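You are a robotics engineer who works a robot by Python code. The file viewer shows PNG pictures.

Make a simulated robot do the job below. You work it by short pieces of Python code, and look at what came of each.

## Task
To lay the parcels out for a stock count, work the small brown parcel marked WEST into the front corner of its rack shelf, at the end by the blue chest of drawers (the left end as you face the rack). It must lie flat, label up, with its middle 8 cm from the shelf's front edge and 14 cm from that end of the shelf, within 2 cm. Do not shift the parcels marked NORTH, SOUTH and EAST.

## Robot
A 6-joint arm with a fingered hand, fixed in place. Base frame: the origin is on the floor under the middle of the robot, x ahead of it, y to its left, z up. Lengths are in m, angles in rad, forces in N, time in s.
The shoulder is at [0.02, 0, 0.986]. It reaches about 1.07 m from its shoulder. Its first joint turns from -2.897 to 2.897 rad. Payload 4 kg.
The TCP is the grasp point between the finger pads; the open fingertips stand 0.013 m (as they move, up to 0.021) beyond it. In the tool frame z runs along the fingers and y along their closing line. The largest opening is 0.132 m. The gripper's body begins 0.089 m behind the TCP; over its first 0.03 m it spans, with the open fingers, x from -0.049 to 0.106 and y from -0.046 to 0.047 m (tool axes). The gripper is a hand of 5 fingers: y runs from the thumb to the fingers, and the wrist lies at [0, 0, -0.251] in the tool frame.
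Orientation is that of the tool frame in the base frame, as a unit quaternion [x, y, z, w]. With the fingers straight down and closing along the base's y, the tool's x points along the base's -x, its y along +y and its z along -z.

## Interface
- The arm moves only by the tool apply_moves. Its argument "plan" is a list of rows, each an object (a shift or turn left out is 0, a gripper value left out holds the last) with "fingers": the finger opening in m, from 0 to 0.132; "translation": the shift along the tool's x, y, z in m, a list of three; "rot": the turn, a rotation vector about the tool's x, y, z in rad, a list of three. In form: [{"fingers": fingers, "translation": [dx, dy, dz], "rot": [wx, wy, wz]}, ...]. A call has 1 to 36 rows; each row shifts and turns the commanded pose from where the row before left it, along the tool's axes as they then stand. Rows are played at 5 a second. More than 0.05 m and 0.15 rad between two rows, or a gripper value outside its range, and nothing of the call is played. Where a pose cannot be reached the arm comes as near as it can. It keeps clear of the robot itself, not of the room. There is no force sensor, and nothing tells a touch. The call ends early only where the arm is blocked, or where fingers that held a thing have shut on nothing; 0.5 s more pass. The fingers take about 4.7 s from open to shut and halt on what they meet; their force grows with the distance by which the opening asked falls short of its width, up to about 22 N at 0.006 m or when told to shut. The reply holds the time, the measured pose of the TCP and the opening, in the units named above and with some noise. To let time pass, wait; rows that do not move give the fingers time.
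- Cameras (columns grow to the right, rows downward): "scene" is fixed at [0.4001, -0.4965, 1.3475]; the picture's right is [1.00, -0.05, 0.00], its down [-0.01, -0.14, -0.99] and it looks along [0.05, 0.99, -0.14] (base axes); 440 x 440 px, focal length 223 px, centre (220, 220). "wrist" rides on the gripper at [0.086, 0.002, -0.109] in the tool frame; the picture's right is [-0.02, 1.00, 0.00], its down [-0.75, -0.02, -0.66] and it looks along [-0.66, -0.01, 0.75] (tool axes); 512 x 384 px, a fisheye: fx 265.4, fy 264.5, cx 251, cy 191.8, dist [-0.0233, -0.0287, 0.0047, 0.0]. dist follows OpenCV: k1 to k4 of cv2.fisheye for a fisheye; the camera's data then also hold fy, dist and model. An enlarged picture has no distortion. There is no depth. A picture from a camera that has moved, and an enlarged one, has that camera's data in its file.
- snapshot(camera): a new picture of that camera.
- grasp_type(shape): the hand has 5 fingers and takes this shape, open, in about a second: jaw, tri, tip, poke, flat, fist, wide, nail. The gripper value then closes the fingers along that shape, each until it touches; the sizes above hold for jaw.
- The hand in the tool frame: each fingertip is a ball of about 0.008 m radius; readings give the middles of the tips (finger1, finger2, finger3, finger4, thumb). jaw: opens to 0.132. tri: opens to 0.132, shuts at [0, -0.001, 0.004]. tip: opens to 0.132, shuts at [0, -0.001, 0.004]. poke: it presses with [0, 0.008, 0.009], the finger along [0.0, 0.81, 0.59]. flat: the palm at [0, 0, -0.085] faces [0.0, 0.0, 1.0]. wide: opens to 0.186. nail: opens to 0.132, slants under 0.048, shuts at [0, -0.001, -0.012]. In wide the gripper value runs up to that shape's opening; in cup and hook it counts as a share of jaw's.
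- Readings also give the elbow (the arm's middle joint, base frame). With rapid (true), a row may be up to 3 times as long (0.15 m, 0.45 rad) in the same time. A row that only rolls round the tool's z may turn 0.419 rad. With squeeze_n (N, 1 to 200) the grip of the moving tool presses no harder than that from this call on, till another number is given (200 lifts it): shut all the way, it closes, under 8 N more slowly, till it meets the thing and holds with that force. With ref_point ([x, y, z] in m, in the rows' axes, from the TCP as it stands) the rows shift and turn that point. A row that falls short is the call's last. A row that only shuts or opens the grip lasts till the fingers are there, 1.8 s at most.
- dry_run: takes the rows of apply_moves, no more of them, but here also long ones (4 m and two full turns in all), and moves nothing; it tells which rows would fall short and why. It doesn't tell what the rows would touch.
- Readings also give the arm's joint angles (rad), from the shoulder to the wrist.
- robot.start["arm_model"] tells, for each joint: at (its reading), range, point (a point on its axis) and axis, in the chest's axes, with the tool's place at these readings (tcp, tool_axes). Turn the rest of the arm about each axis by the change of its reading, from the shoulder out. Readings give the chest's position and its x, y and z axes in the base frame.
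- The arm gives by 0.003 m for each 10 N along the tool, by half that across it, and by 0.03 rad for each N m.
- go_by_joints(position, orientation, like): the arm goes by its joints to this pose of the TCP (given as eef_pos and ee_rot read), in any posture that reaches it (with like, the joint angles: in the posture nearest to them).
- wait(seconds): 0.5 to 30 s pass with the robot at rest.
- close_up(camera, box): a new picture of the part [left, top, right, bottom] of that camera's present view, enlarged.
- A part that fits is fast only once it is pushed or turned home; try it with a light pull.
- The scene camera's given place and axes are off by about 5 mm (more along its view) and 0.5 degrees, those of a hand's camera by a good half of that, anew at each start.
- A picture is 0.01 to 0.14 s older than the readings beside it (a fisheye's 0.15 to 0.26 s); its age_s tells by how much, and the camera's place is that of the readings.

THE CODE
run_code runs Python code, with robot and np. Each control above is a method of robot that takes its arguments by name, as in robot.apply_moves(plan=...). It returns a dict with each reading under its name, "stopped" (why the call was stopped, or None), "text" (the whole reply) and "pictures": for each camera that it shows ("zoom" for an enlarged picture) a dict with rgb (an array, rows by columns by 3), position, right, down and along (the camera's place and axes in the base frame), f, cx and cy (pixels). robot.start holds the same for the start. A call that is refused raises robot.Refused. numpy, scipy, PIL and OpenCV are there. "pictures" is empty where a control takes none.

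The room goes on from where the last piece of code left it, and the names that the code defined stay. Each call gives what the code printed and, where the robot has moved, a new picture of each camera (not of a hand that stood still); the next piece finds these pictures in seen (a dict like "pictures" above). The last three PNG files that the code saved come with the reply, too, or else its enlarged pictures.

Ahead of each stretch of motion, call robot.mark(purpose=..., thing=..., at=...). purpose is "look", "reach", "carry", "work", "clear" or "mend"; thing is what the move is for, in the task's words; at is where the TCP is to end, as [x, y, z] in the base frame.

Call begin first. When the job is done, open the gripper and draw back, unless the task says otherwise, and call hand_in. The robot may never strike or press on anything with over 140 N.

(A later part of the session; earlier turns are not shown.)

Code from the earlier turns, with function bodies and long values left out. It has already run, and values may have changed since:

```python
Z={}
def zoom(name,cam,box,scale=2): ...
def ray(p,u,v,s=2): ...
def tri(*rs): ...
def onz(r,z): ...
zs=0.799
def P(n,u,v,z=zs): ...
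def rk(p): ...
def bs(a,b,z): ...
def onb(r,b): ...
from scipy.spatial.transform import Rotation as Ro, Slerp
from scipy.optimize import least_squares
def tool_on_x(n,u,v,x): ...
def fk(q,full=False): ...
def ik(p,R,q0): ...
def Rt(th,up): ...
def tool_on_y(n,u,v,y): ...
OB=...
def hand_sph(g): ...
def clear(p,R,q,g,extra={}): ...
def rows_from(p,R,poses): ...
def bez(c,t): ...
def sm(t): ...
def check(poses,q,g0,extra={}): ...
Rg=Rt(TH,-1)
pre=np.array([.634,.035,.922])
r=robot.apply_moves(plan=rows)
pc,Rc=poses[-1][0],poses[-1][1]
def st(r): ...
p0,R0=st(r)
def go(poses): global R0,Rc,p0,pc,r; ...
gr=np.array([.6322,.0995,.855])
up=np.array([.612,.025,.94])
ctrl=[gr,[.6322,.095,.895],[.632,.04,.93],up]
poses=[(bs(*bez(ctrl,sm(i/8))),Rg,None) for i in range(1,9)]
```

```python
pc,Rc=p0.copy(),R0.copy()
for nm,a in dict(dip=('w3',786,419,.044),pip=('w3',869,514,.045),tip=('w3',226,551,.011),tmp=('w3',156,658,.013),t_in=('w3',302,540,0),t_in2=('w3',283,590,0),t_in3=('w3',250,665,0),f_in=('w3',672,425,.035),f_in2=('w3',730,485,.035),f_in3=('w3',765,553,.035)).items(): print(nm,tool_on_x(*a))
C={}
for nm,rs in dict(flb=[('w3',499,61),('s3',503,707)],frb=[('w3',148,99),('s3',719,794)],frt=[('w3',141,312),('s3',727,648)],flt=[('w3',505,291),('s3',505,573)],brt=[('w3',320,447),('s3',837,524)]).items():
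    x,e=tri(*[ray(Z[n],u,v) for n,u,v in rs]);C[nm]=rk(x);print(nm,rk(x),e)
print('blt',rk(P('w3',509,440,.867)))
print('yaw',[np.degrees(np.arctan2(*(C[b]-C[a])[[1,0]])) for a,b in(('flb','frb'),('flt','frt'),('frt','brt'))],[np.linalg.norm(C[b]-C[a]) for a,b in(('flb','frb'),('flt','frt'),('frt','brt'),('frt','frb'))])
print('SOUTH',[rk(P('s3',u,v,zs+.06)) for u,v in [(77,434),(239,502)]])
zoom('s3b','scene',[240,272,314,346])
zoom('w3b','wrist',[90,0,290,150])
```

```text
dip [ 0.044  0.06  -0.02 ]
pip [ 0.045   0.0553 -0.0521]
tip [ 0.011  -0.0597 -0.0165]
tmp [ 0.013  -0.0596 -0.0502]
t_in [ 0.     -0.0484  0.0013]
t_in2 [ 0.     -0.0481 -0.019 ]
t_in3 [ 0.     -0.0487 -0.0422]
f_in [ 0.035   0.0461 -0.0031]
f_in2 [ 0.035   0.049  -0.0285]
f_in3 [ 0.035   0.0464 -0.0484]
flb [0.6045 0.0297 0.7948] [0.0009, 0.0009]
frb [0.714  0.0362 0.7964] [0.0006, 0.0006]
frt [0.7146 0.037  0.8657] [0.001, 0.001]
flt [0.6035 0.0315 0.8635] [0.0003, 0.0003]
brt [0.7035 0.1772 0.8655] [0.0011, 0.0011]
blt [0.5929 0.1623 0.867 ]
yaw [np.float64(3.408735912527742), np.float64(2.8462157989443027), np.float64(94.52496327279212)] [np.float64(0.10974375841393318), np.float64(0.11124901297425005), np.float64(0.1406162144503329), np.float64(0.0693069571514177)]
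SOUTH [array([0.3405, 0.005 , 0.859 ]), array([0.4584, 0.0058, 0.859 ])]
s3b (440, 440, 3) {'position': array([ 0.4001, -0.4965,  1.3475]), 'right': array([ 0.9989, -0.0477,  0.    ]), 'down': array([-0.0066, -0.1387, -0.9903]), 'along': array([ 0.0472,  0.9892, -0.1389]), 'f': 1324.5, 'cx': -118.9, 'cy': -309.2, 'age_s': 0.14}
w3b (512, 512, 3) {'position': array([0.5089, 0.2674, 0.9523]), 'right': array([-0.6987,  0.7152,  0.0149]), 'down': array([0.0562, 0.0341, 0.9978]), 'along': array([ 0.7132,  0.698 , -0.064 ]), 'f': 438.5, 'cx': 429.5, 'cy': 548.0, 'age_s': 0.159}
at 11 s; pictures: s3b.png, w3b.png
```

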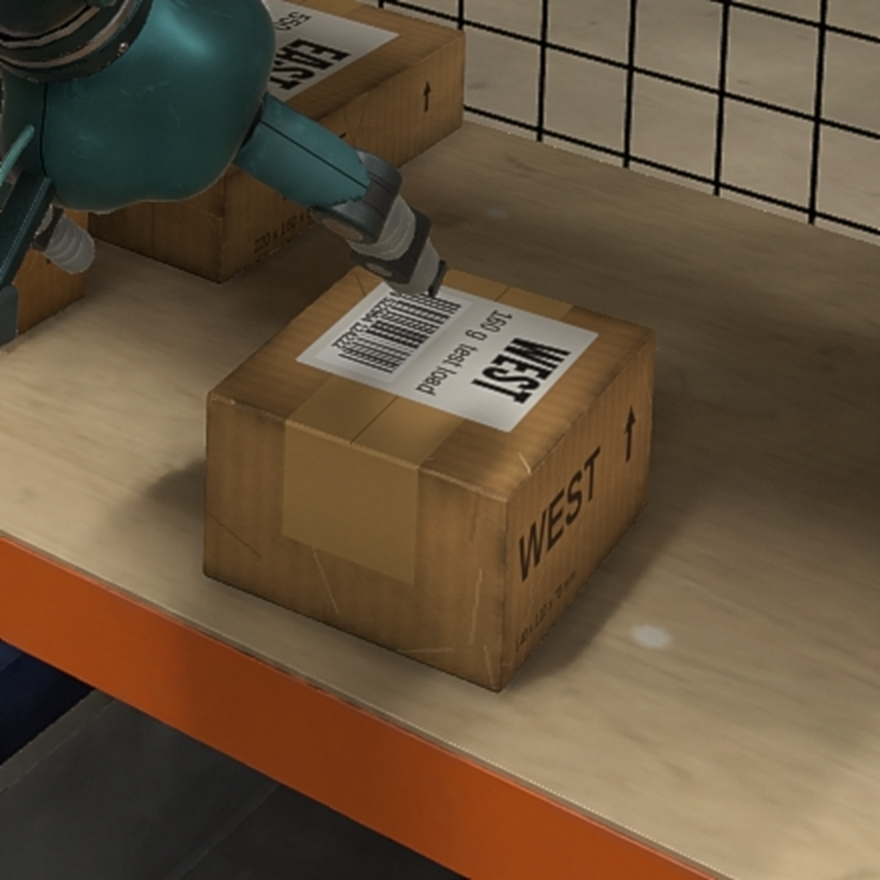

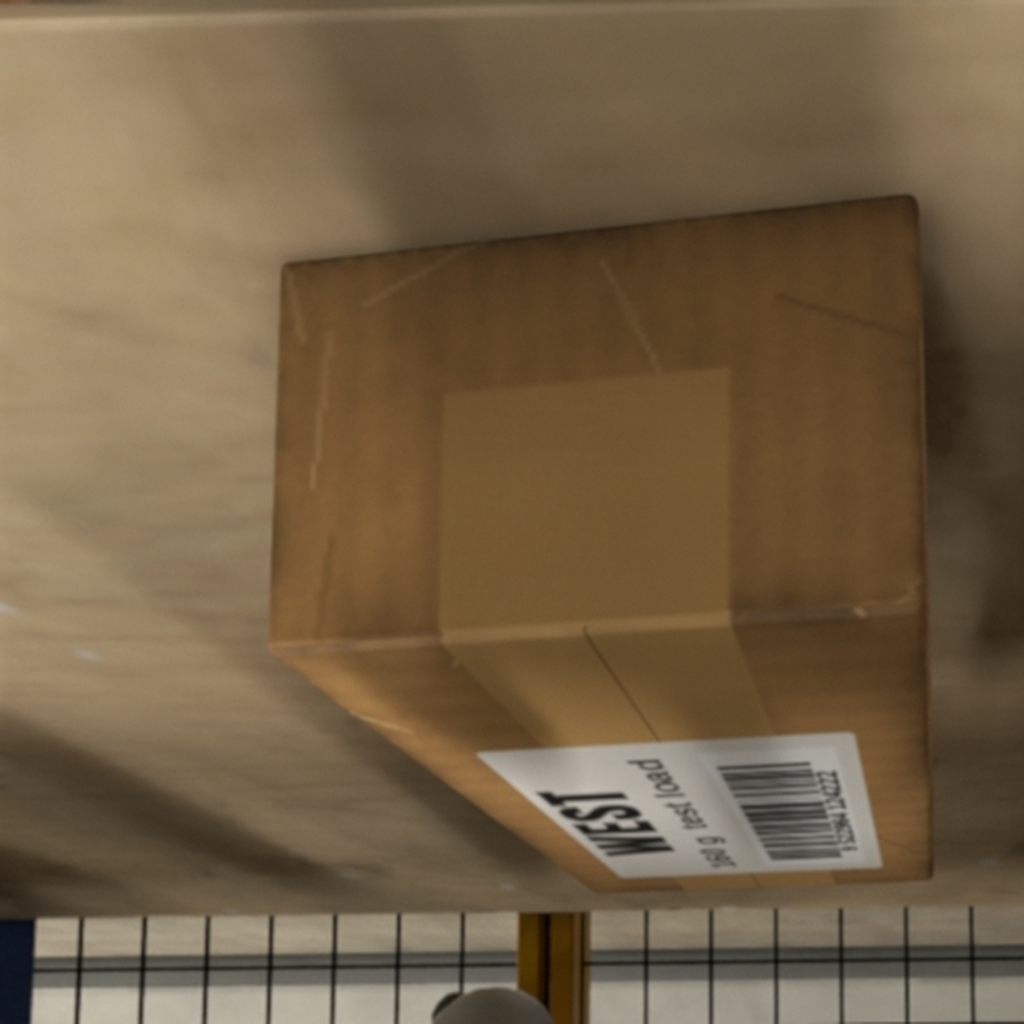

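```python
obs={ # name:(height over shelf, observations)
'spot1':(0,[('s_corner',344,398),('w_corner',318,851)]),'spot2':(0,[('s_corner',372,463),('w_corner',117,912)]),
'spot3':(0,[('s_corner',482,346),('w_corner',373,1001)]),'S_flb':(0,[('s_corner',648,611),('w_parc',405,197)]),
'S_flt':(.06,[('s_corner',647,488),('w_parc',397,297)]),'S_frt':(.06,[('s_corner',848,573),('w_parc',208,443)]),
'S_frb':(0,[('s_corner',846,704),('w_parc',234,343)]),'spot4':(0,[('s_west',8,540),('w_parc',178,395)]),
'flb':(0,[('w1',657,63),('s_west',236,551),('w_parc',188,497),('w2',728,239)]),'frb':(0,[('w1',295,71),('s_west',504,669),('w2',203,251)]),
'frt':(.07,[('w1',290,292),('s_west',512,483),('w2',194,584)]),'flt':(.07,[('w1',665,289),('s_west',239,376),('w2',749,575)]),
'spot5':(0,[('w1',186,156),('s_west',698,684),('w2',98,345)]),'knot':(0,[('w1',494,45),('s_west',341,610),('w2',491,218)]),
'nflb':(0,[('w3',500,60),('s3b',203,574),('w3b',918,194)]),'nfrb':(0,[('w3',147,99),('s3b',498,692),('w3b',282,263)]),
'nfrt':(.07,[('w3',140,313),('s3b',508,498),('w3b',269,649)]),'nflt':(.07,[('w3',505,292),('s3b',206,395),('w3b',925,608)]),
'nbrt':(.07,[('s3b',658,330),('w3b',597,892)]),'nl1':(.07,[('s3b',296,360),('w3b',853,732)]),'nl2':(.07,[('s3b',506,432),('w3b',476,752)]),'nl3':(.07,[('s3b',599,332),('w3b',622,878)])}
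names=list(obs)
def cam(n,x):
    p=Z[n];M=np.c_[p['right'],p['down'],p['along']];d=x[:6] if n[0]=='s' else x[6:12]
    return p['position']+M@d[:3],M@Ro.from_rotvec(d[3:]).as_matrix(),p
def proj(n,X,x):
    o,M,p=cam(n,x);c=M.T@(X-o);return 2*np.array([p['cx']+p['f']*c[0]/c[2],p['cy']+p['f']*c[1]/c[2]])
def res(x):
    out=list(x[:3]/.006)+list(x[3:6]/.009)+list(x[6:9]/.003)+list(x[9:12]/.005)
    for i,k in enumerate(names):
        X=x[13+3*i:16+3*i];h,oo=obs[k];out.append((X[2]-x[12]-h)/.0007)
        for n,u,v in oo:
            sg=max(2,2*Z[n]['f']*.0006/np.linalg.norm(X-Z[n]['position']))
            out+=list((proj(n,X,x)-[u,v])/sg)
    return np.array(out)
x0=np.r_[np.zeros(12),zs,np.concatenate([tri(*[ray(Z[n],u,v) for n,u,v in obs[k][1]])[0] for k in names])]
so=least_squares(res,x0,x_scale=1e-3);xc=so.x
print(xc[:13],np.sqrt(np.diag(np.linalg.inv(so.jac.T@so.jac)))[:13],np.sqrt(np.mean(so.fun**2)))
Q={k:rk(xc[13+3*i:16+3*i]) for i,k in enumerate(names)}
for k in names: print(k,Q[k])
def rayc(n,u,v):
    o,M,p=cam(n,xc);d=M@np.array([(u/2-p['cx'])/p['f'],(v/2-p['cy'])/p['f'],1]);return o,d/np.linalg.norm(d)
zs=xc[12]
def Pc(n,u,v,h=0): return rk(onz(rayc(n,u,v),zs+h))
print('front',[Pc(*a)[:2] for a in[('s_corner',228,421),('s_corner',880,740),('s_west',660,880),('w_corner',322,678),('w_corner',0,962),('w_parc',601,0),('w_parc',106,433)]])
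print('left',[Pc(*a)[:2] for a in[('s_corner',240,391),('s_corner',640,241),('w_corner',442,673),('w_corner',523,1023)]])
print('beam',[rk(onb(rayc(*a),0)) for a in [('s_up',165,369),('s_up',879,523),('s_up2',879,522)]])
print('yaw',[np.degrees(np.arctan2(*(Q[b]-Q[a])[[1,0]])) for a,b in(('nflb','nfrb'),('nflt','nfrt'),('nfrt','nbrt'),('nl1','nl2'),('nl2','nl3'))])
```

```text
[-0.0046  0.0021  0.0019  0.0007  0.0037 -0.003  -0.0037 -0.0009  0.0004
 -0.0037  0.0112  0.0026  0.797 ] [0.0039 0.0039 0.004  0.0029 0.0032 0.003  0.002  0.0025 0.0017 0.0021
 0.0027 0.0026 0.0026] 0.6954699534690204
spot1 [0.0496 0.0641 0.7969]
spot2 [0.1259 0.0222 0.797 ]
spot3 [0.0512 0.163  0.7971]
S_flb [0.3389 0.0092 0.7974]
S_flt [0.3386 0.0081 0.8567]
S_frt [0.4558 0.008  0.8564]
S_frb [0.4561 0.0086 0.7977]
spot4 [0.5095 0.0117 0.7966]
flb [0.5781 0.0617 0.7976]
frb [0.6869 0.0617 0.7977]
frt [0.6873 0.0594 0.867 ]
flt [0.5801 0.0575 0.868 ]
spot5 [0.7385 0.1004 0.7967]
knot [0.6274 0.0545 0.7975]
nflb [0.6057 0.027  0.7969]
nfrb [0.7146 0.036  0.7971]
nfrt [0.715  0.0355 0.8663]
nflt [0.606  0.0265 0.8667]
nbrt [0.7033 0.178  0.8659]
nl1 [0.6177 0.0669 0.8668]
nl2 [0.6964 0.0722 0.867 ]
nl3 [0.6895 0.1593 0.8669]
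front [array([0.0289, 0.0031]), array([ 0.4825, -0.0018]), array([ 0.772 , -0.0031]), array([0.0301, 0.0009]), array([0.1792, 0.0011]), array([0.2304, 0.0016]), array([0.5589, 0.0008])]
left [array([0.0012, 0.0308]), array([-0.0056,  0.3467]), array([-0.0026,  0.0326]), array([-0.0038,  0.2393])]
beam [array([0.0283, 0.    , 1.1031]), array([0.5804, 0.    , 1.1051]), array([ 0.9089, -0.    ,  1.1049])]
yaw [np.float64(4.720774655419217), np.float64(4.715904042356805), np.float64(94.70899951212311), np.float64(3.8629182258737536), np.float64(94.53661172173287)]
at 11 s; pictures: none, as the robot has not moved
```

```python
OB['beam']=([0,0,1.103],[1.2,.44,1.146])
def Ry(th,yaw): return Ro.from_euler('z',yaw,degrees=True).as_matrix()@Rt(th,-1)
Rg=Ry(30,4.6);gr=np.array([.6555,.0785,.845])
N=16;sl=Slerp([0,1],Ro.from_matrix([Rc,Rg]))
ctrl=[rk(pc),[.660,.026,.928],[.660,.038,.915],gr]
poses=[(bs(*bez(ctrl,sm(i/N))),sl(sm(i/N/.7)).as_matrix(),min(.148,.102+.006*i)) for i in range(1,N+1)]
check(poses,r['joint angles'],.11)
for pp,RR,g in poses:
    print(round(g,3),'f1',rk(pp+RR@[.035,g/2+.008,.003]),'th',rk(pp+RR@[0,-g/2-.01,.001]))
```

```text
[0.6158 0.0299 0.9371] [-0.4352  0.5161  0.      1.9271 -0.2461 -0.0508 -1.8397] 0.0 [('beam', 0.023), ('SOUTH', 0.098)]
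[0.6199 0.0296 0.9362] [-0.4277  0.5197  0.      1.9125 -0.2496 -0.0222 -1.8464] 0.0 [('beam', 0.022), ('SOUTH', 0.099)]
[0.6258 0.0293 0.9347] [-0.4175  0.526   0.      1.8899 -0.2538  0.0203 -1.8555] 0.0 [('beam', 0.021), ('shelf', 0.1)]
[0.6325 0.0294 0.9325] [-0.4069  0.5352  0.      1.8608 -0.2575  0.0722 -1.8654] 0.0 [('beam', 0.02), ('shelf', 0.098)]
[0.6392 0.03   0.9296] [-0.3977  0.5477  0.      1.8268 -0.2597  0.1291 -1.8748] 0.0 [('beam', 0.021), ('shelf', 0.096)]
[0.6453 0.0314 0.9257] [-0.3913  0.5636  0.      1.7897 -0.2598  0.1864 -1.8829] 0.0 [('beam', 0.024), ('shelf', 0.093)]
[0.6502 0.0339 0.9206] [-0.3881  0.5829  0.      1.7514 -0.2579  0.2401 -1.8893] 0.0 [('beam', 0.028), ('shelf', 0.089)]
[0.6537 0.0376 0.9139] [-0.3881  0.6054  0.      1.7138 -0.2544  0.2862 -1.8939] 0.0 [('beam', 0.034), ('shelf', 0.083)]
[0.656  0.0424 0.9057] [-0.3907  0.6305  0.      1.6791 -0.2499  0.3211 -1.8969] 0.0 [('beam', 0.029), ('shelf', 0.076)]
[0.6571 0.0482 0.896 ] [-0.3951  0.6573  0.      1.6493 -0.2451  0.3416 -1.8983] 0.0 [('beam', 0.024), ('shelf', 0.067)]
[0.6574 0.0548 0.8852] [-0.4001  0.6841  0.      1.6269 -0.2409  0.3447 -1.8983] 0.0 [('beam', 0.022), ('shelf', 0.056)]
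[0.6571 0.0616 0.8738] [-0.4051  0.7102  0.      1.6108 -0.2375  0.3345 -1.8974] 0.0 [('beam', 0.021), ('shelf', 0.045)]
[0.6566 0.068  0.863 ] [-0.4102  0.735   0.      1.5951 -0.2342  0.3248 -1.896 ] 0.0 [('beam', 0.017), ('shelf', 0.034)]
[0.6561 0.0734 0.8537] [-0.4145  0.7561  0.      1.5813 -0.2315  0.317  -1.8947] 0.0 [('beam', 0.017), ('shelf', 0.025)]
[0.6556 0.0771 0.8473] [-0.4175  0.7707  0.      1.5714 -0.2296  0.3119 -1.8937] 0.0 [('beam', 0.017), ('shelf', 0.018)]
[0.6555 0.0785 0.845 ] [-0.4186  0.776   0.      1.5678 -0.229   0.3101 -1.8934] 0.0 [('shelf', 0.016), ('beam', 0.018)]
0.108 f1 [0.5539 0.007  0.9102] th [0.6798 0.0308 0.9364]
0.114 f1 [0.5552 0.006  0.9096] th [0.6869 0.0308 0.9355]
0.12 f1 [0.5582 0.0045 0.9087] th [0.6958 0.0311 0.9341]
0.126 f1 [0.5622 0.0031 0.9072] th [0.7055 0.0318 0.932 ]
0.132 f1 [0.5662 0.0021 0.9051] th [0.7152 0.0332 0.9291]
0.138 f1 [0.5696 0.0017 0.9021] th [0.7242 0.0356 0.9251]
0.144 f1 [0.5718 0.0025 0.8979] th [0.732  0.039  0.9199]
0.148 f1 [0.5737 0.0046 0.8922] th [0.7375 0.0435 0.9132]
0.148 f1 [0.5763 0.0083 0.8848] th [0.7397 0.049  0.905 ]
0.148 f1 [0.5776 0.0133 0.8756] th [0.7408 0.0553 0.8952]
0.148 f1 [0.578  0.0195 0.8651] th [0.7411 0.062  0.8843]
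0.148 f1 [0.5777 0.0263 0.8537] th [0.7408 0.0688 0.873 ]
0.148 f1 [0.5772 0.0327 0.8429] th [0.7403 0.0752 0.8621]
0.148 f1 [0.5766 0.0381 0.8336] th [0.7397 0.0807 0.8528]
0.148 f1 [0.5762 0.0419 0.8272] th [0.7393 0.0844 0.8465]
0.148 f1 [0.5761 0.0432 0.8249] th [0.7392 0.0857 0.8441]
at 11 s; pictures: none, as the robot has not moved
```

```python
robot.mark(purpose='mend',thing='small brown parcel marked WEST',at=bs(*gr).tolist())
go(poses)
zoom('w4','wrist',[80,30,440,330])
zoom('s4','scene',[226,235,326,335])
```

```text
time: 14.2
eef_pos: [0.6712, 0.3692, 0.8443]
ee_rot: [-0.404, 0.878, 0.109, 0.234]
grip_width: 0.145
shape: wide
fingertips: [[0.0348, 0.0826, 0.001], [0.0122, 0.0821, 0.0011], [-0.0119, 0.0811, 0.0014], [-0.0351, 0.082, 0.0006], [-0.0011, -0.0842, -0.0011]]
joint angles: [-0.415, 0.778, 0.0, 1.566, -0.23, 0.312, -1.892]
elbow: [0.3395, 0.1422, 1.2804]
joints allow a turn about the tool's z of: [4.887, -1.047]
chest position: [0.0002, -0.0012, 0.9852]
chest axes: [[1.0, 0.0, 0.0], [0.0, 1.0, 0.0], [0.0, 0.0, 1.0]]
rack [0.6569 0.0802 0.8443] rot err [-0.0007  0.0016  0.0034] stopped None
w4 (512, 512, 3) {'position': array([0.5863, 0.2715, 0.8945]), 'right': array([-0.7483,  0.6632,  0.0117]), 'down': array([0.223 , 0.2349, 0.9461]), 'along': array([ 0.6247,  0.7106, -0.3236]), 'f': 244.0, 'cx': 233.9, 'cy': 280.9, 'age_s': 0.171}
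s4 (440, 440, 3) {'position': array([ 0.4001, -0.4965,  1.3475]), 'right': array([ 0.9989, -0.0477,  0.    ]), 'down': array([-0.0066, -0.1387, -0.9903]), 'along': array([ 0.0472,  0.9892, -0.1389]), 'f': 980.1, 'cx': -26.4, 'cy': -66.0, 'age_s': 0.119}
at 14 s; pictures: scene, wrist, w4.png, s4.png
```

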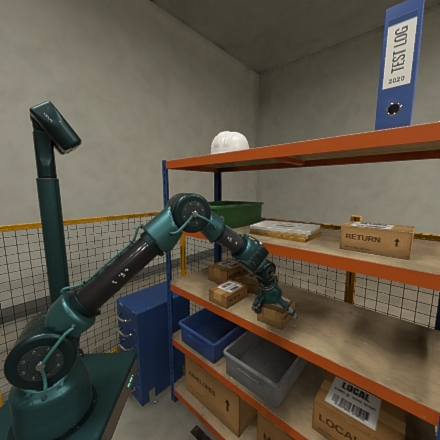

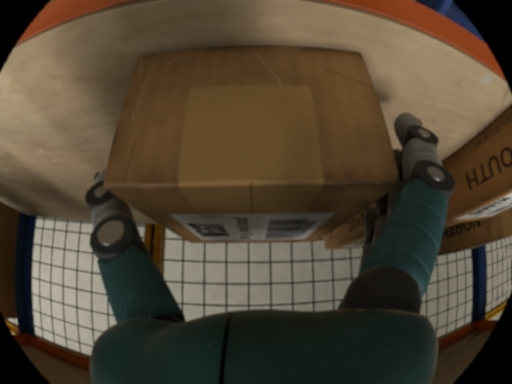

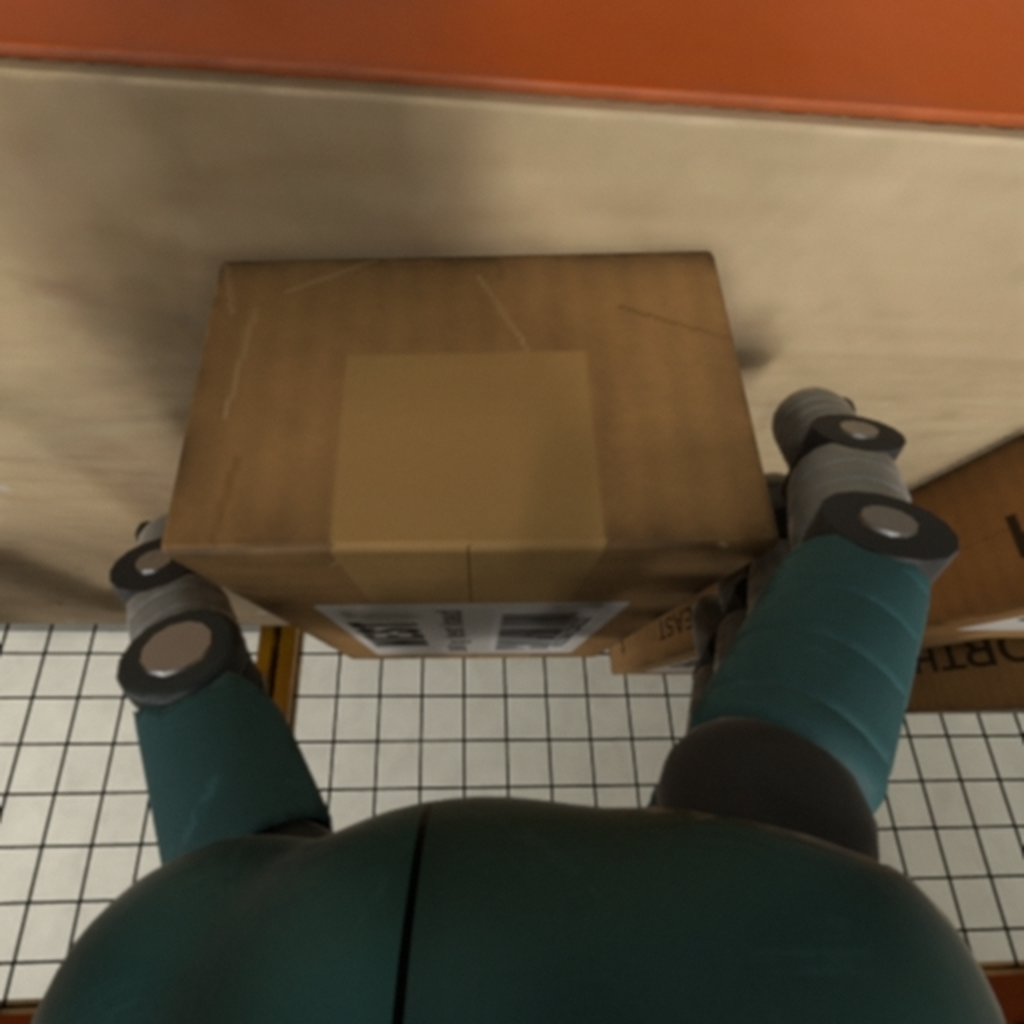

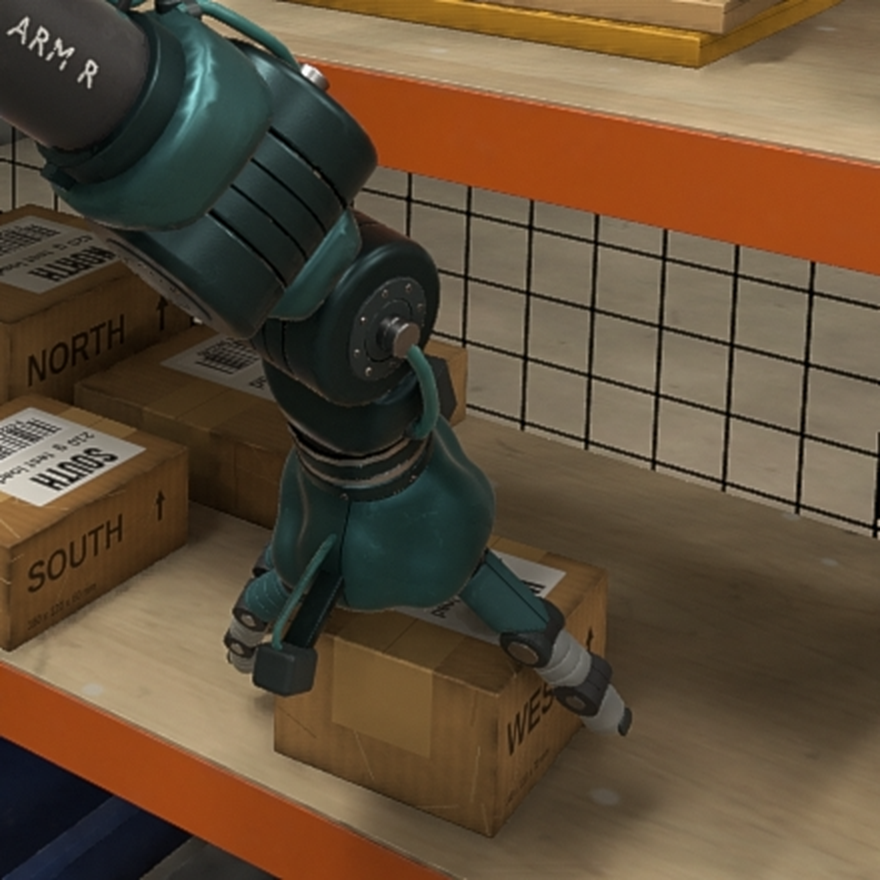

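```python
go([(pc,Rc,0.0),(pc,Rc,0.0)])
zoom('w5','wrist',[80,30,440,330])
zoom('s5','scene',[226,235,326,335])
```

```text
time: 17.0
eef_pos: [0.6703, 0.3674, 0.8454]
ee_rot: [-0.404, 0.877, 0.11, 0.234]
grip_width: 0.1183
shape: wide
fingertips: [[0.0342, 0.075, 0.0041], [0.0121, 0.061, 0.0055], [-0.0119, 0.0611, 0.005], [-0.0353, 0.0599, 0.0059], [0.0008, -0.0693, 0.0045]]
joint angles: [-0.414, 0.777, 0.0, 1.564, -0.234, 0.316, -1.892]
elbow: [0.3395, 0.1422, 1.2804]
joints allow a turn about the tool's z of: [4.887, -1.047]
chest position: [0.0002, -0.0012, 0.9852]
chest axes: [[1.0, 0.0, 0.0], [0.0, 1.0, 0.0], [0.0, 0.0, 1.0]]
rack [0.6576 0.0783 0.8454] rot err [-0.0027  0.0003  0.003 ] stopped None
w5 (512, 512, 3) {'position': array([0.586 , 0.2711, 0.8967]), 'right': array([-0.7493,  0.6621,  0.014 ]), 'down': array([0.2251, 0.2347, 0.9456]), 'along': array([ 0.6229,  0.7117, -0.3248]), 'f': 244.0, 'cx': 233.9, 'cy': 280.9, 'age_s': 0.184}
s5 (440, 440, 3) {'position': array([ 0.4001, -0.4965,  1.3475]), 'right': array([ 0.9989, -0.0477,  0.    ]), 'down': array([-0.0066, -0.1387, -0.9903]), 'along': array([ 0.0472,  0.9892, -0.1389]), 'f': 980.1, 'cx': -26.4, 'cy': -66.0, 'age_s': 0.132}
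at 17 s; pictures: scene, wrist, w5.png, s5.png
```

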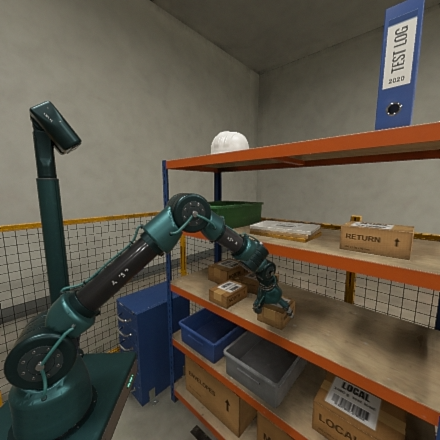

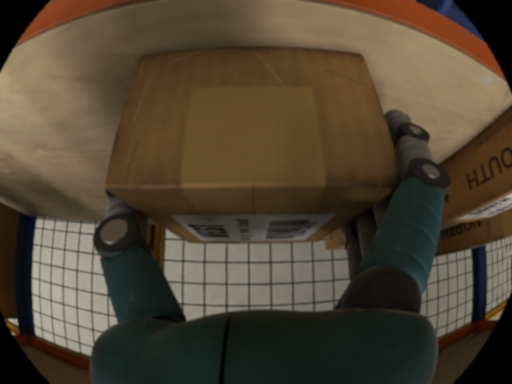

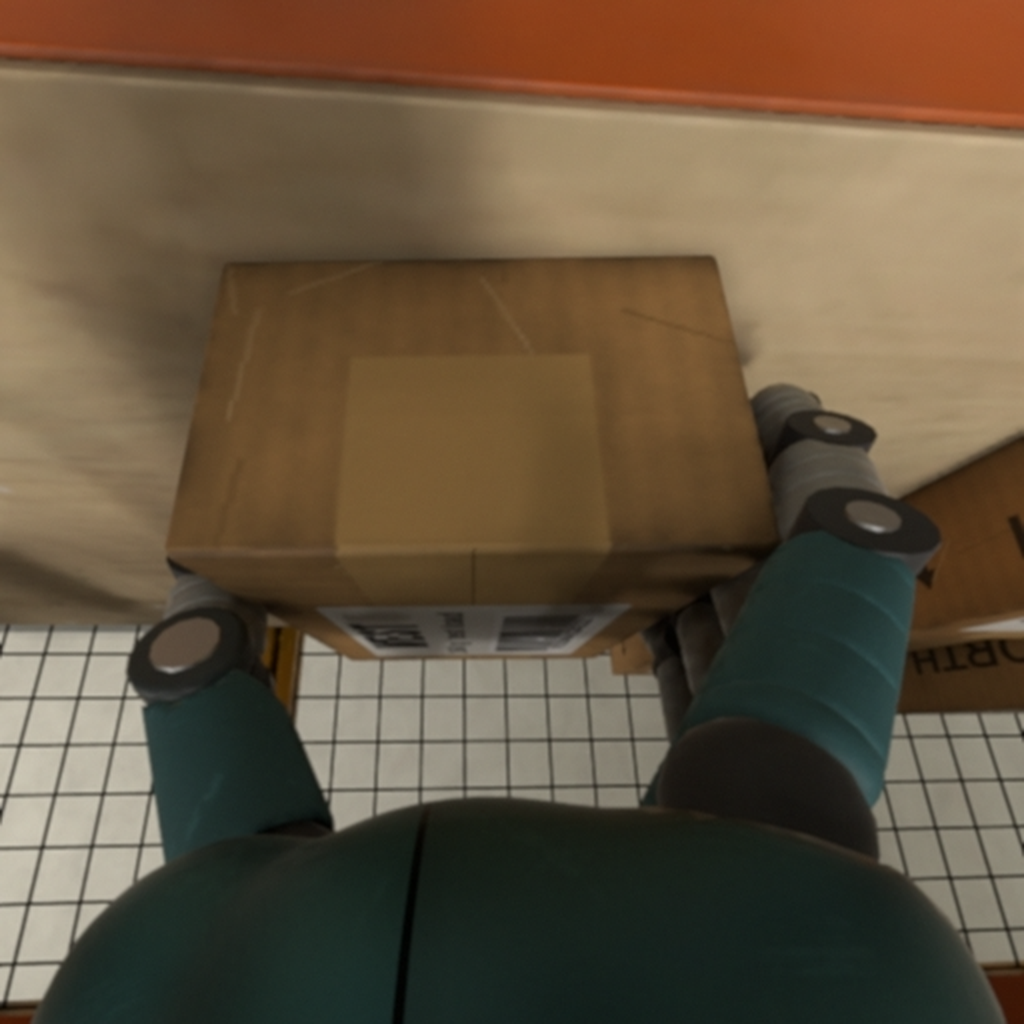

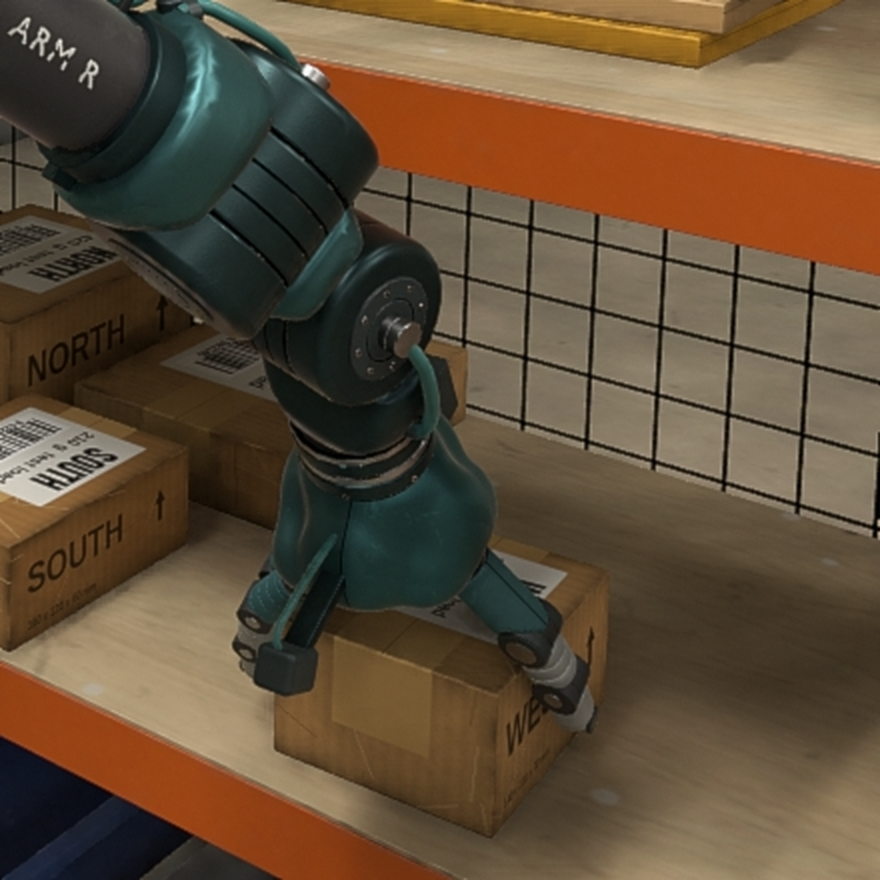

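```python
l1=gr+[0,-.012,.021]
robot.mark(purpose='carry',thing='small brown parcel marked WEST',at=bs(*l1).tolist())
go([(bs(*(gr+(l1-gr)*sm(i/7))),Rg,0.0) for i in range(1,8)])
zoom('w6','wrist',[80,30,440,330])
zoom('s6','scene',[226,235,326,335])
```

```text
time: 18.7
eef_pos: [0.6613, 0.3592, 0.8651]
ee_rot: [-0.404, 0.877, 0.109, 0.234]
grip_width: 0.1153
shape: wide
fingertips: [[0.0351, 0.0742, 0.0042], [0.0122, 0.0591, 0.0064], [-0.0119, 0.0591, 0.0063], [-0.0351, 0.0589, 0.0056], [-0.0001, -0.0686, 0.0035]]
joint angles: [-0.408, 0.73, 0.0, 1.599, -0.236, 0.328, -1.894]
elbow: [0.3267, 0.1281, 1.2979]
joints allow a turn about the tool's z of: [4.887, -1.047]
chest position: [0.0002, -0.0012, 0.9852]
chest axes: [[1.0, 0.0, 0.0], [0.0, 1.0, 0.0], [0.0, 0.0, 1.0]]
rack [0.657  0.0661 0.8651] rot err [-0.001   0.0011  0.0026] stopped None
w6 (512, 512, 3) {'position': array([0.5761, 0.2637, 0.9168]), 'right': array([-0.7496,  0.6618,  0.0112]), 'down': array([0.2221, 0.2355, 0.9461]), 'along': array([ 0.6235,  0.7117, -0.3235]), 'f': 244.0, 'cx': 233.9, 'cy': 280.9, 'age_s': 0.188}
s6 (440, 440, 3) {'position': array([ 0.4001, -0.4965,  1.3475]), 'right': array([ 0.9989, -0.0477,  0.    ]), 'down': array([-0.0066, -0.1387, -0.9903]), 'along': array([ 0.0472,  0.9892, -0.1389]), 'f': 980.1, 'cx': -26.4, 'cy': -66.0, 'age_s': 0.136}
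at 19 s; pictures: scene, wrist, w6.png, s6.png
```

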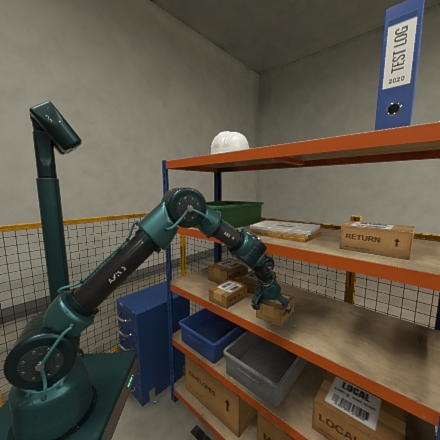

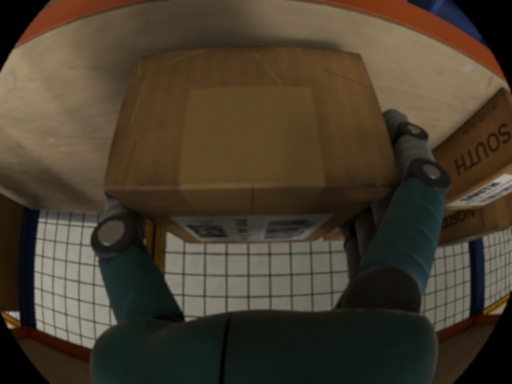

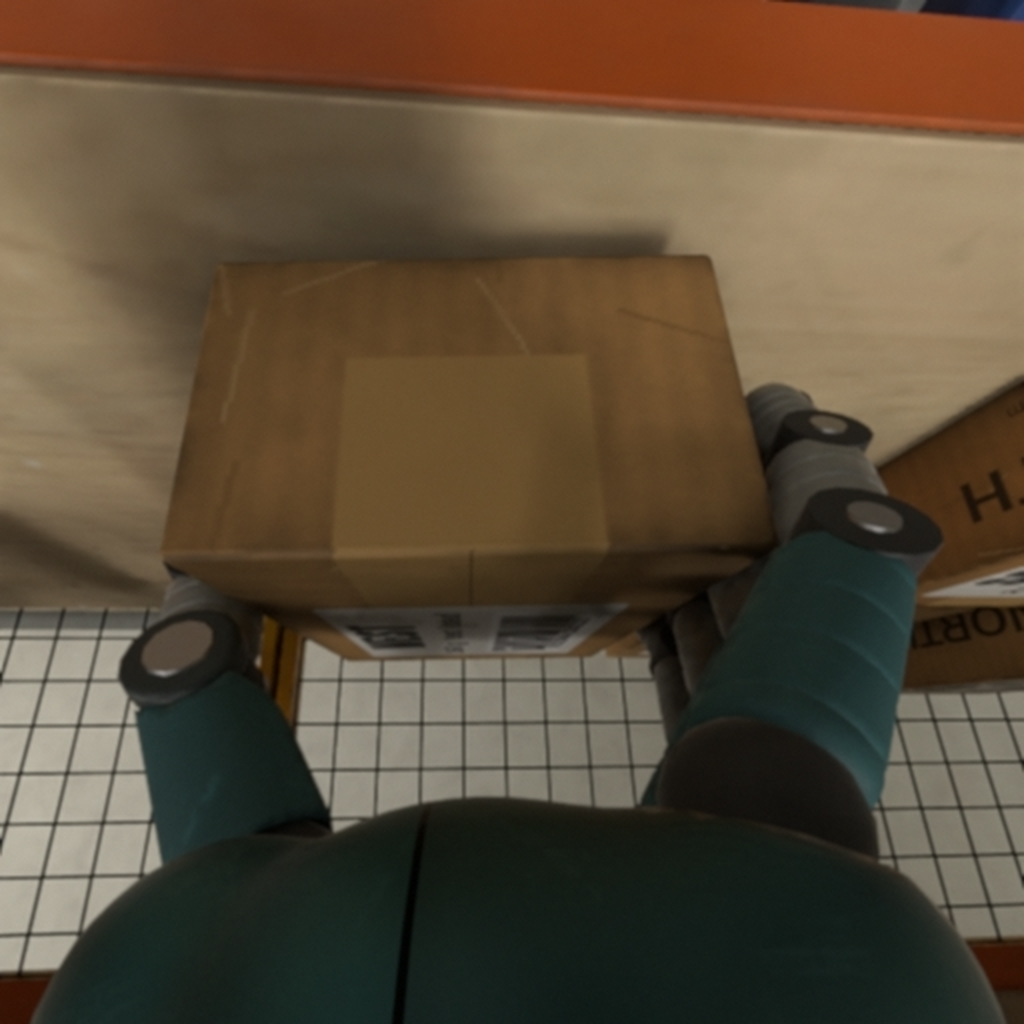

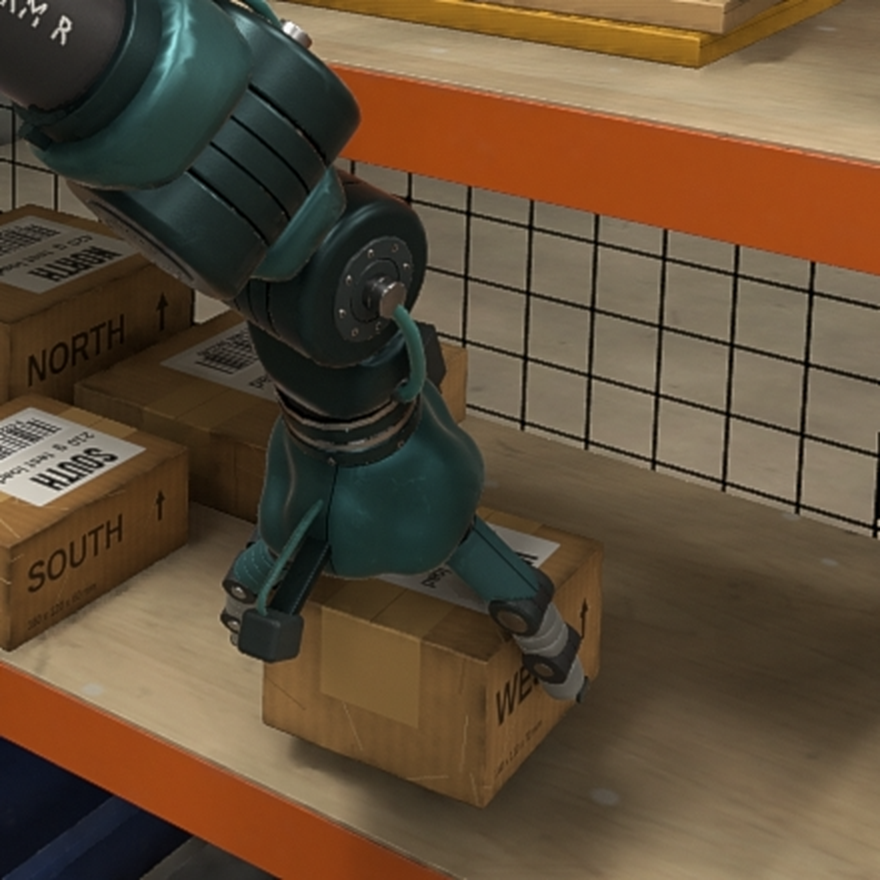

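```python
Rp=Ry(30,0);pl=np.array([.138,.057,.8455]);hov=pl+[0,-.012,.02]
zt,bt=.928,.002
seg=[bez([l1,[.6555,.03,.905],[.63,bt,zt],[.54,bt,zt]],t) for t in np.linspace(0,1,60)]+[bez([[.27,bt,zt],[.165,bt,zt],[.138,.02,.905],hov],t) for t in np.linspace(0,1,60)]
seg=np.array(seg);L=np.r_[0,np.cumsum(np.linalg.norm(np.diff(seg,axis=0),axis=1))]
N=28;sl=Slerp([0,1],Ro.from_matrix([Rg,Rp]))
poses=[(bs(*[np.interp(sm(i/N)*L[-1],L,seg[:,k]) for k in range(3)]),sl(sm(i/N)).as_matrix(),0.0) for i in range(1,N+1)]
check(poses+[(bs(*pl),Rp,.15)],r['joint angles'],.13)
print(robot.dry_run(plan=rows_from(pc,Rc,poses))['text'])
```

```text
[0.6555 0.0649 0.8677] [-0.4101  0.7229  0.      1.6049 -0.2343  0.327  -1.8953] 0.0 [('beam', 0.019), ('shelf', 0.039)]
[0.6552 0.0604 0.8725] [-0.4078  0.7087  0.      1.6186 -0.235   0.3277 -1.8962] 0.0 [('beam', 0.022), ('shelf', 0.043)]
[0.6542 0.053  0.8801] [-0.4051  0.6856  0.      1.6412 -0.2357  0.3284 -1.897 ] 0.0 [('beam', 0.026), ('shelf', 0.051)]
[0.6511 0.0432 0.89  ] [-0.4042  0.6541  0.      1.6726 -0.2352  0.3284 -1.8963] 0.0 [('beam', 0.029), ('shelf', 0.061)]
[0.644  0.0316 0.9012] [-0.409   0.6156  0.      1.7123 -0.2316  0.3261 -1.8915] 0.0 [('beam', 0.035), ('shelf', 0.072)]
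[0.6308 0.0201 0.912 ] [-0.4252  0.5741  0.      1.7574 -0.2218  0.3196 -1.879 ] 0.0 [('beam', 0.036), ('shelf', 0.084)]
[0.6111 0.011  0.9203] [-0.4562  0.5366  0.      1.8014 -0.2043  0.3083 -1.8563] 0.0 [('beam', 0.027), ('SOUTH', 0.085)]
[0.5866 0.0052 0.9253] [-0.5001  0.5076  0.      1.8385 -0.1799  0.294  -1.824 ] 0.0 [('beam', 0.023), ('SOUTH', 0.07)]
[0.5592 0.0025 0.9276] [-0.5538  0.4879  0.      1.8666 -0.1504  0.2791 -1.784 ] 0.0 [('beam', 0.021), ('SOUTH', 0.057)]
[0.5299 0.002  0.928 ] [-0.6144  0.4766  0.      1.8855 -0.1173  0.2655 -1.7381] 0.0 [('beam', 0.021), ('SOUTH', 0.051)]
[0.4992 0.002  0.928 ] [-0.6792  0.4694  0.      1.8982 -0.0819  0.2551 -1.6881] 0.0 [('beam', 0.021), ('SOUTH', 0.051)]
[0.4675 0.002  0.928 ] [-0.7471  0.4656  0.      1.9048 -0.0448  0.2491 -1.6351] 0.0 [('beam', 0.021), ('SOUTH', 0.05)]
[0.4352 0.002  0.928 ] [-0.8168  0.4654  0.      1.9049 -0.0067  0.2478 -1.5804] 0.0 [('beam', 0.021), ('SOUTH', 0.05)]
[0.4025 0.002  0.928 ] [-0.8869  0.4691  0.      1.8981  0.0316  0.2515 -1.5255] 0.0 [('beam', 0.021), ('SOUTH', 0.05)]
[0.3698 0.002  0.928 ] [-0.956   0.4766  0.      1.8844  0.0696  0.2603 -1.4718] 0.0 [('beam', 0.021), ('SOUTH', 0.055)]
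[0.3374 0.002  0.928 ] [-1.0229  0.4878  0.      1.8641  0.1064  0.2738 -1.4207] 0.0 [('beam', 0.021), ('SOUTH', 0.055)]
[0.3057 0.002  0.928 ] [-1.0865  0.5023  0.      1.8376  0.1416  0.2916 -1.3732] 0.0 [('beam', 0.021), ('SOUTH', 0.055)]
[0.2751 0.002  0.928 ] [-1.1459  0.5196  0.      1.8059  0.1747  0.3128 -1.3303] 0.0 [('beam', 0.021), ('SOUTH', 0.055)]
[0.2457 0.0024 0.9275] [-1.2002  0.5402  0.      1.7691  0.2054  0.3361 -1.2926] 0.0 [('beam', 0.021), ('SOUTH', 0.058)]
[0.2182 0.0039 0.9255] [-1.2479  0.566   0.      1.7272  0.2328  0.3593 -1.2608] 0.0 [('beam', 0.023), ('bin', 0.065)]
[0.193  0.0069 0.9215] [-1.288   0.5969  0.      1.6813  0.2563  0.3807 -1.235 ] 0.0 [('beam', 0.026), ('bin', 0.067)]
[0.1713 0.0118 0.9147] [-1.3189  0.6328  0.      1.6333  0.2749  0.3981 -1.2156] 0.0 [('beam', 0.033), ('post', 0.056)]
[0.1546 0.0188 0.9049] [-1.3386  0.6719  0.      1.5873  0.2871  0.4086 -1.2027] 0.0 [('post', 0.04), ('beam', 0.043)]
[0.1445 0.027  0.8931] [-1.3466  0.7096  0.      1.5492  0.2924  0.411  -1.196 ] 0.0 [('post', 0.029), ('beam', 0.043)]
[0.1399 0.0345 0.8818] [-1.3468  0.7403  0.      1.5221  0.293   0.4079 -1.1935] 0.0 [('post', 0.025), ('beam', 0.041)]
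[0.1384 0.0402 0.873 ] [-1.3442  0.7622  0.      1.5046  0.2918  0.4034 -1.1929] 0.0 [('post', 0.023), ('beam', 0.041)]
[0.138  0.0438 0.8674] [-1.3417  0.7754  0.      1.4947  0.2906  0.4    -1.193 ] 0.0 [('post', 0.023), ('shelf', 0.038)]
[0.138  0.045  0.8655] [-1.3407  0.7799  0.      1.4915  0.2901  0.3987 -1.193 ] 0.0 [('post', 0.023), ('shelf', 0.036)]
[0.138  0.057  0.8455] [-1.3302  0.8251  0.      1.4594  0.2833  0.3842 -1.1961] 0.0 [('post', 0.013), ('shelf', 0.016)]
every row is in reach
fingertips at the last pose, as now bent (base frame): [[0.208, 0.743, 0.844], [0.233, 0.748, 0.854], [0.248, 0.762, 0.866], [0.262, 0.776, 0.877], [0.331, 0.663, 0.862]]
at 19 s; pictures: scene, wrist
```

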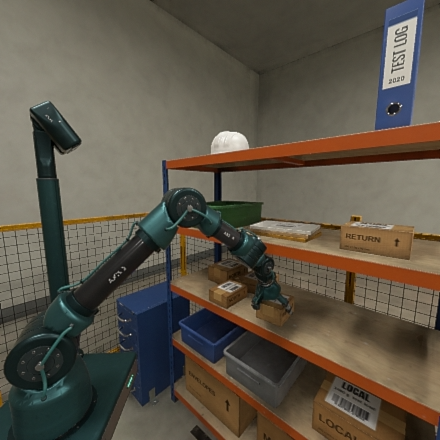

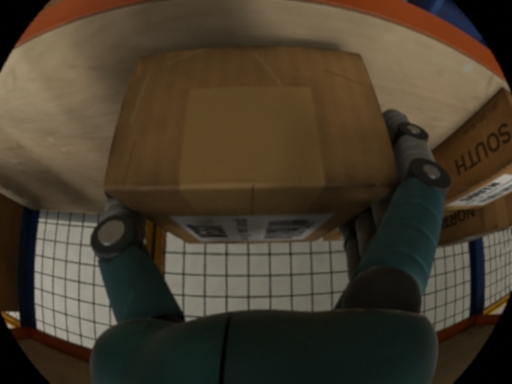

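```python
robot.mark(purpose='carry',thing='small brown parcel marked WEST',at=bs(*hov).tolist())
go(poses)
zoom('w7','wrist',[80,30,440,330])
zoom('w7b','wrist',[360,60,500,220])
zoom('s7','scene',[155,230,255,330])
```

```text
time: 24.5
eef_pos: [0.2801, 0.71, 0.8651]
ee_rot: [-0.369, 0.893, 0.099, 0.238]
grip_width: 0.115
shape: wide
fingertips: [[0.0351, 0.0746, 0.0038], [0.0124, 0.0573, 0.0064], [-0.0119, 0.0582, 0.0066], [-0.0352, 0.057, 0.0058], [-0.0004, -0.0694, 0.0035]]
joint angles: [-1.339, 0.778, 0.0, 1.496, 0.286, 0.398, -1.192]
elbow: [0.0997, 0.3397, 1.283]
joints allow a turn about the tool's z of: [4.189, -1.745]
chest position: [0.0002, -0.0012, 0.9852]
chest axes: [[1.0, 0.0, 0.0], [0.0, 1.0, 0.0], [0.0, 0.0, 1.0]]
rack [0.1394 0.0446 0.8651] rot err [-0.0003  0.0022  0.0018] stopped None
w7 (512, 512, 3) {'position': array([0.1885, 0.621 , 0.9159]), 'right': array([-0.6945,  0.7194,  0.012 ]), 'down': array([0.2415, 0.2174, 0.9457]), 'along': array([ 0.6777,  0.6597, -0.3247]), 'f': 244.0, 'cx': 233.9, 'cy': 280.9, 'age_s': 0.164}
w7b (512, 512, 3) {'position': array([0.1885, 0.621 , 0.9159]), 'right': array([-0.6945,  0.7194,  0.012 ]), 'down': array([0.2415, 0.2174, 0.9457]), 'along': array([ 0.6777,  0.6597, -0.3247]), 'f': 221.0, 'cx': 37.8, 'cy': 473.8, 'age_s': 0.164}
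s7 (440, 440, 3) {'position': array([ 0.4001, -0.4965,  1.3475]), 'right': array([ 0.9989, -0.0477,  0.    ]), 'down': array([-0.0066, -0.1387, -0.9903]), 'along': array([ 0.0472,  0.9892, -0.1389]), 'f': 980.1, 'cx': 286.0, 'cy': -44.0, 'age_s': 0.112}
at 25 s; pictures: scene, wrist, w7.png, w7b.png, s7.png
```

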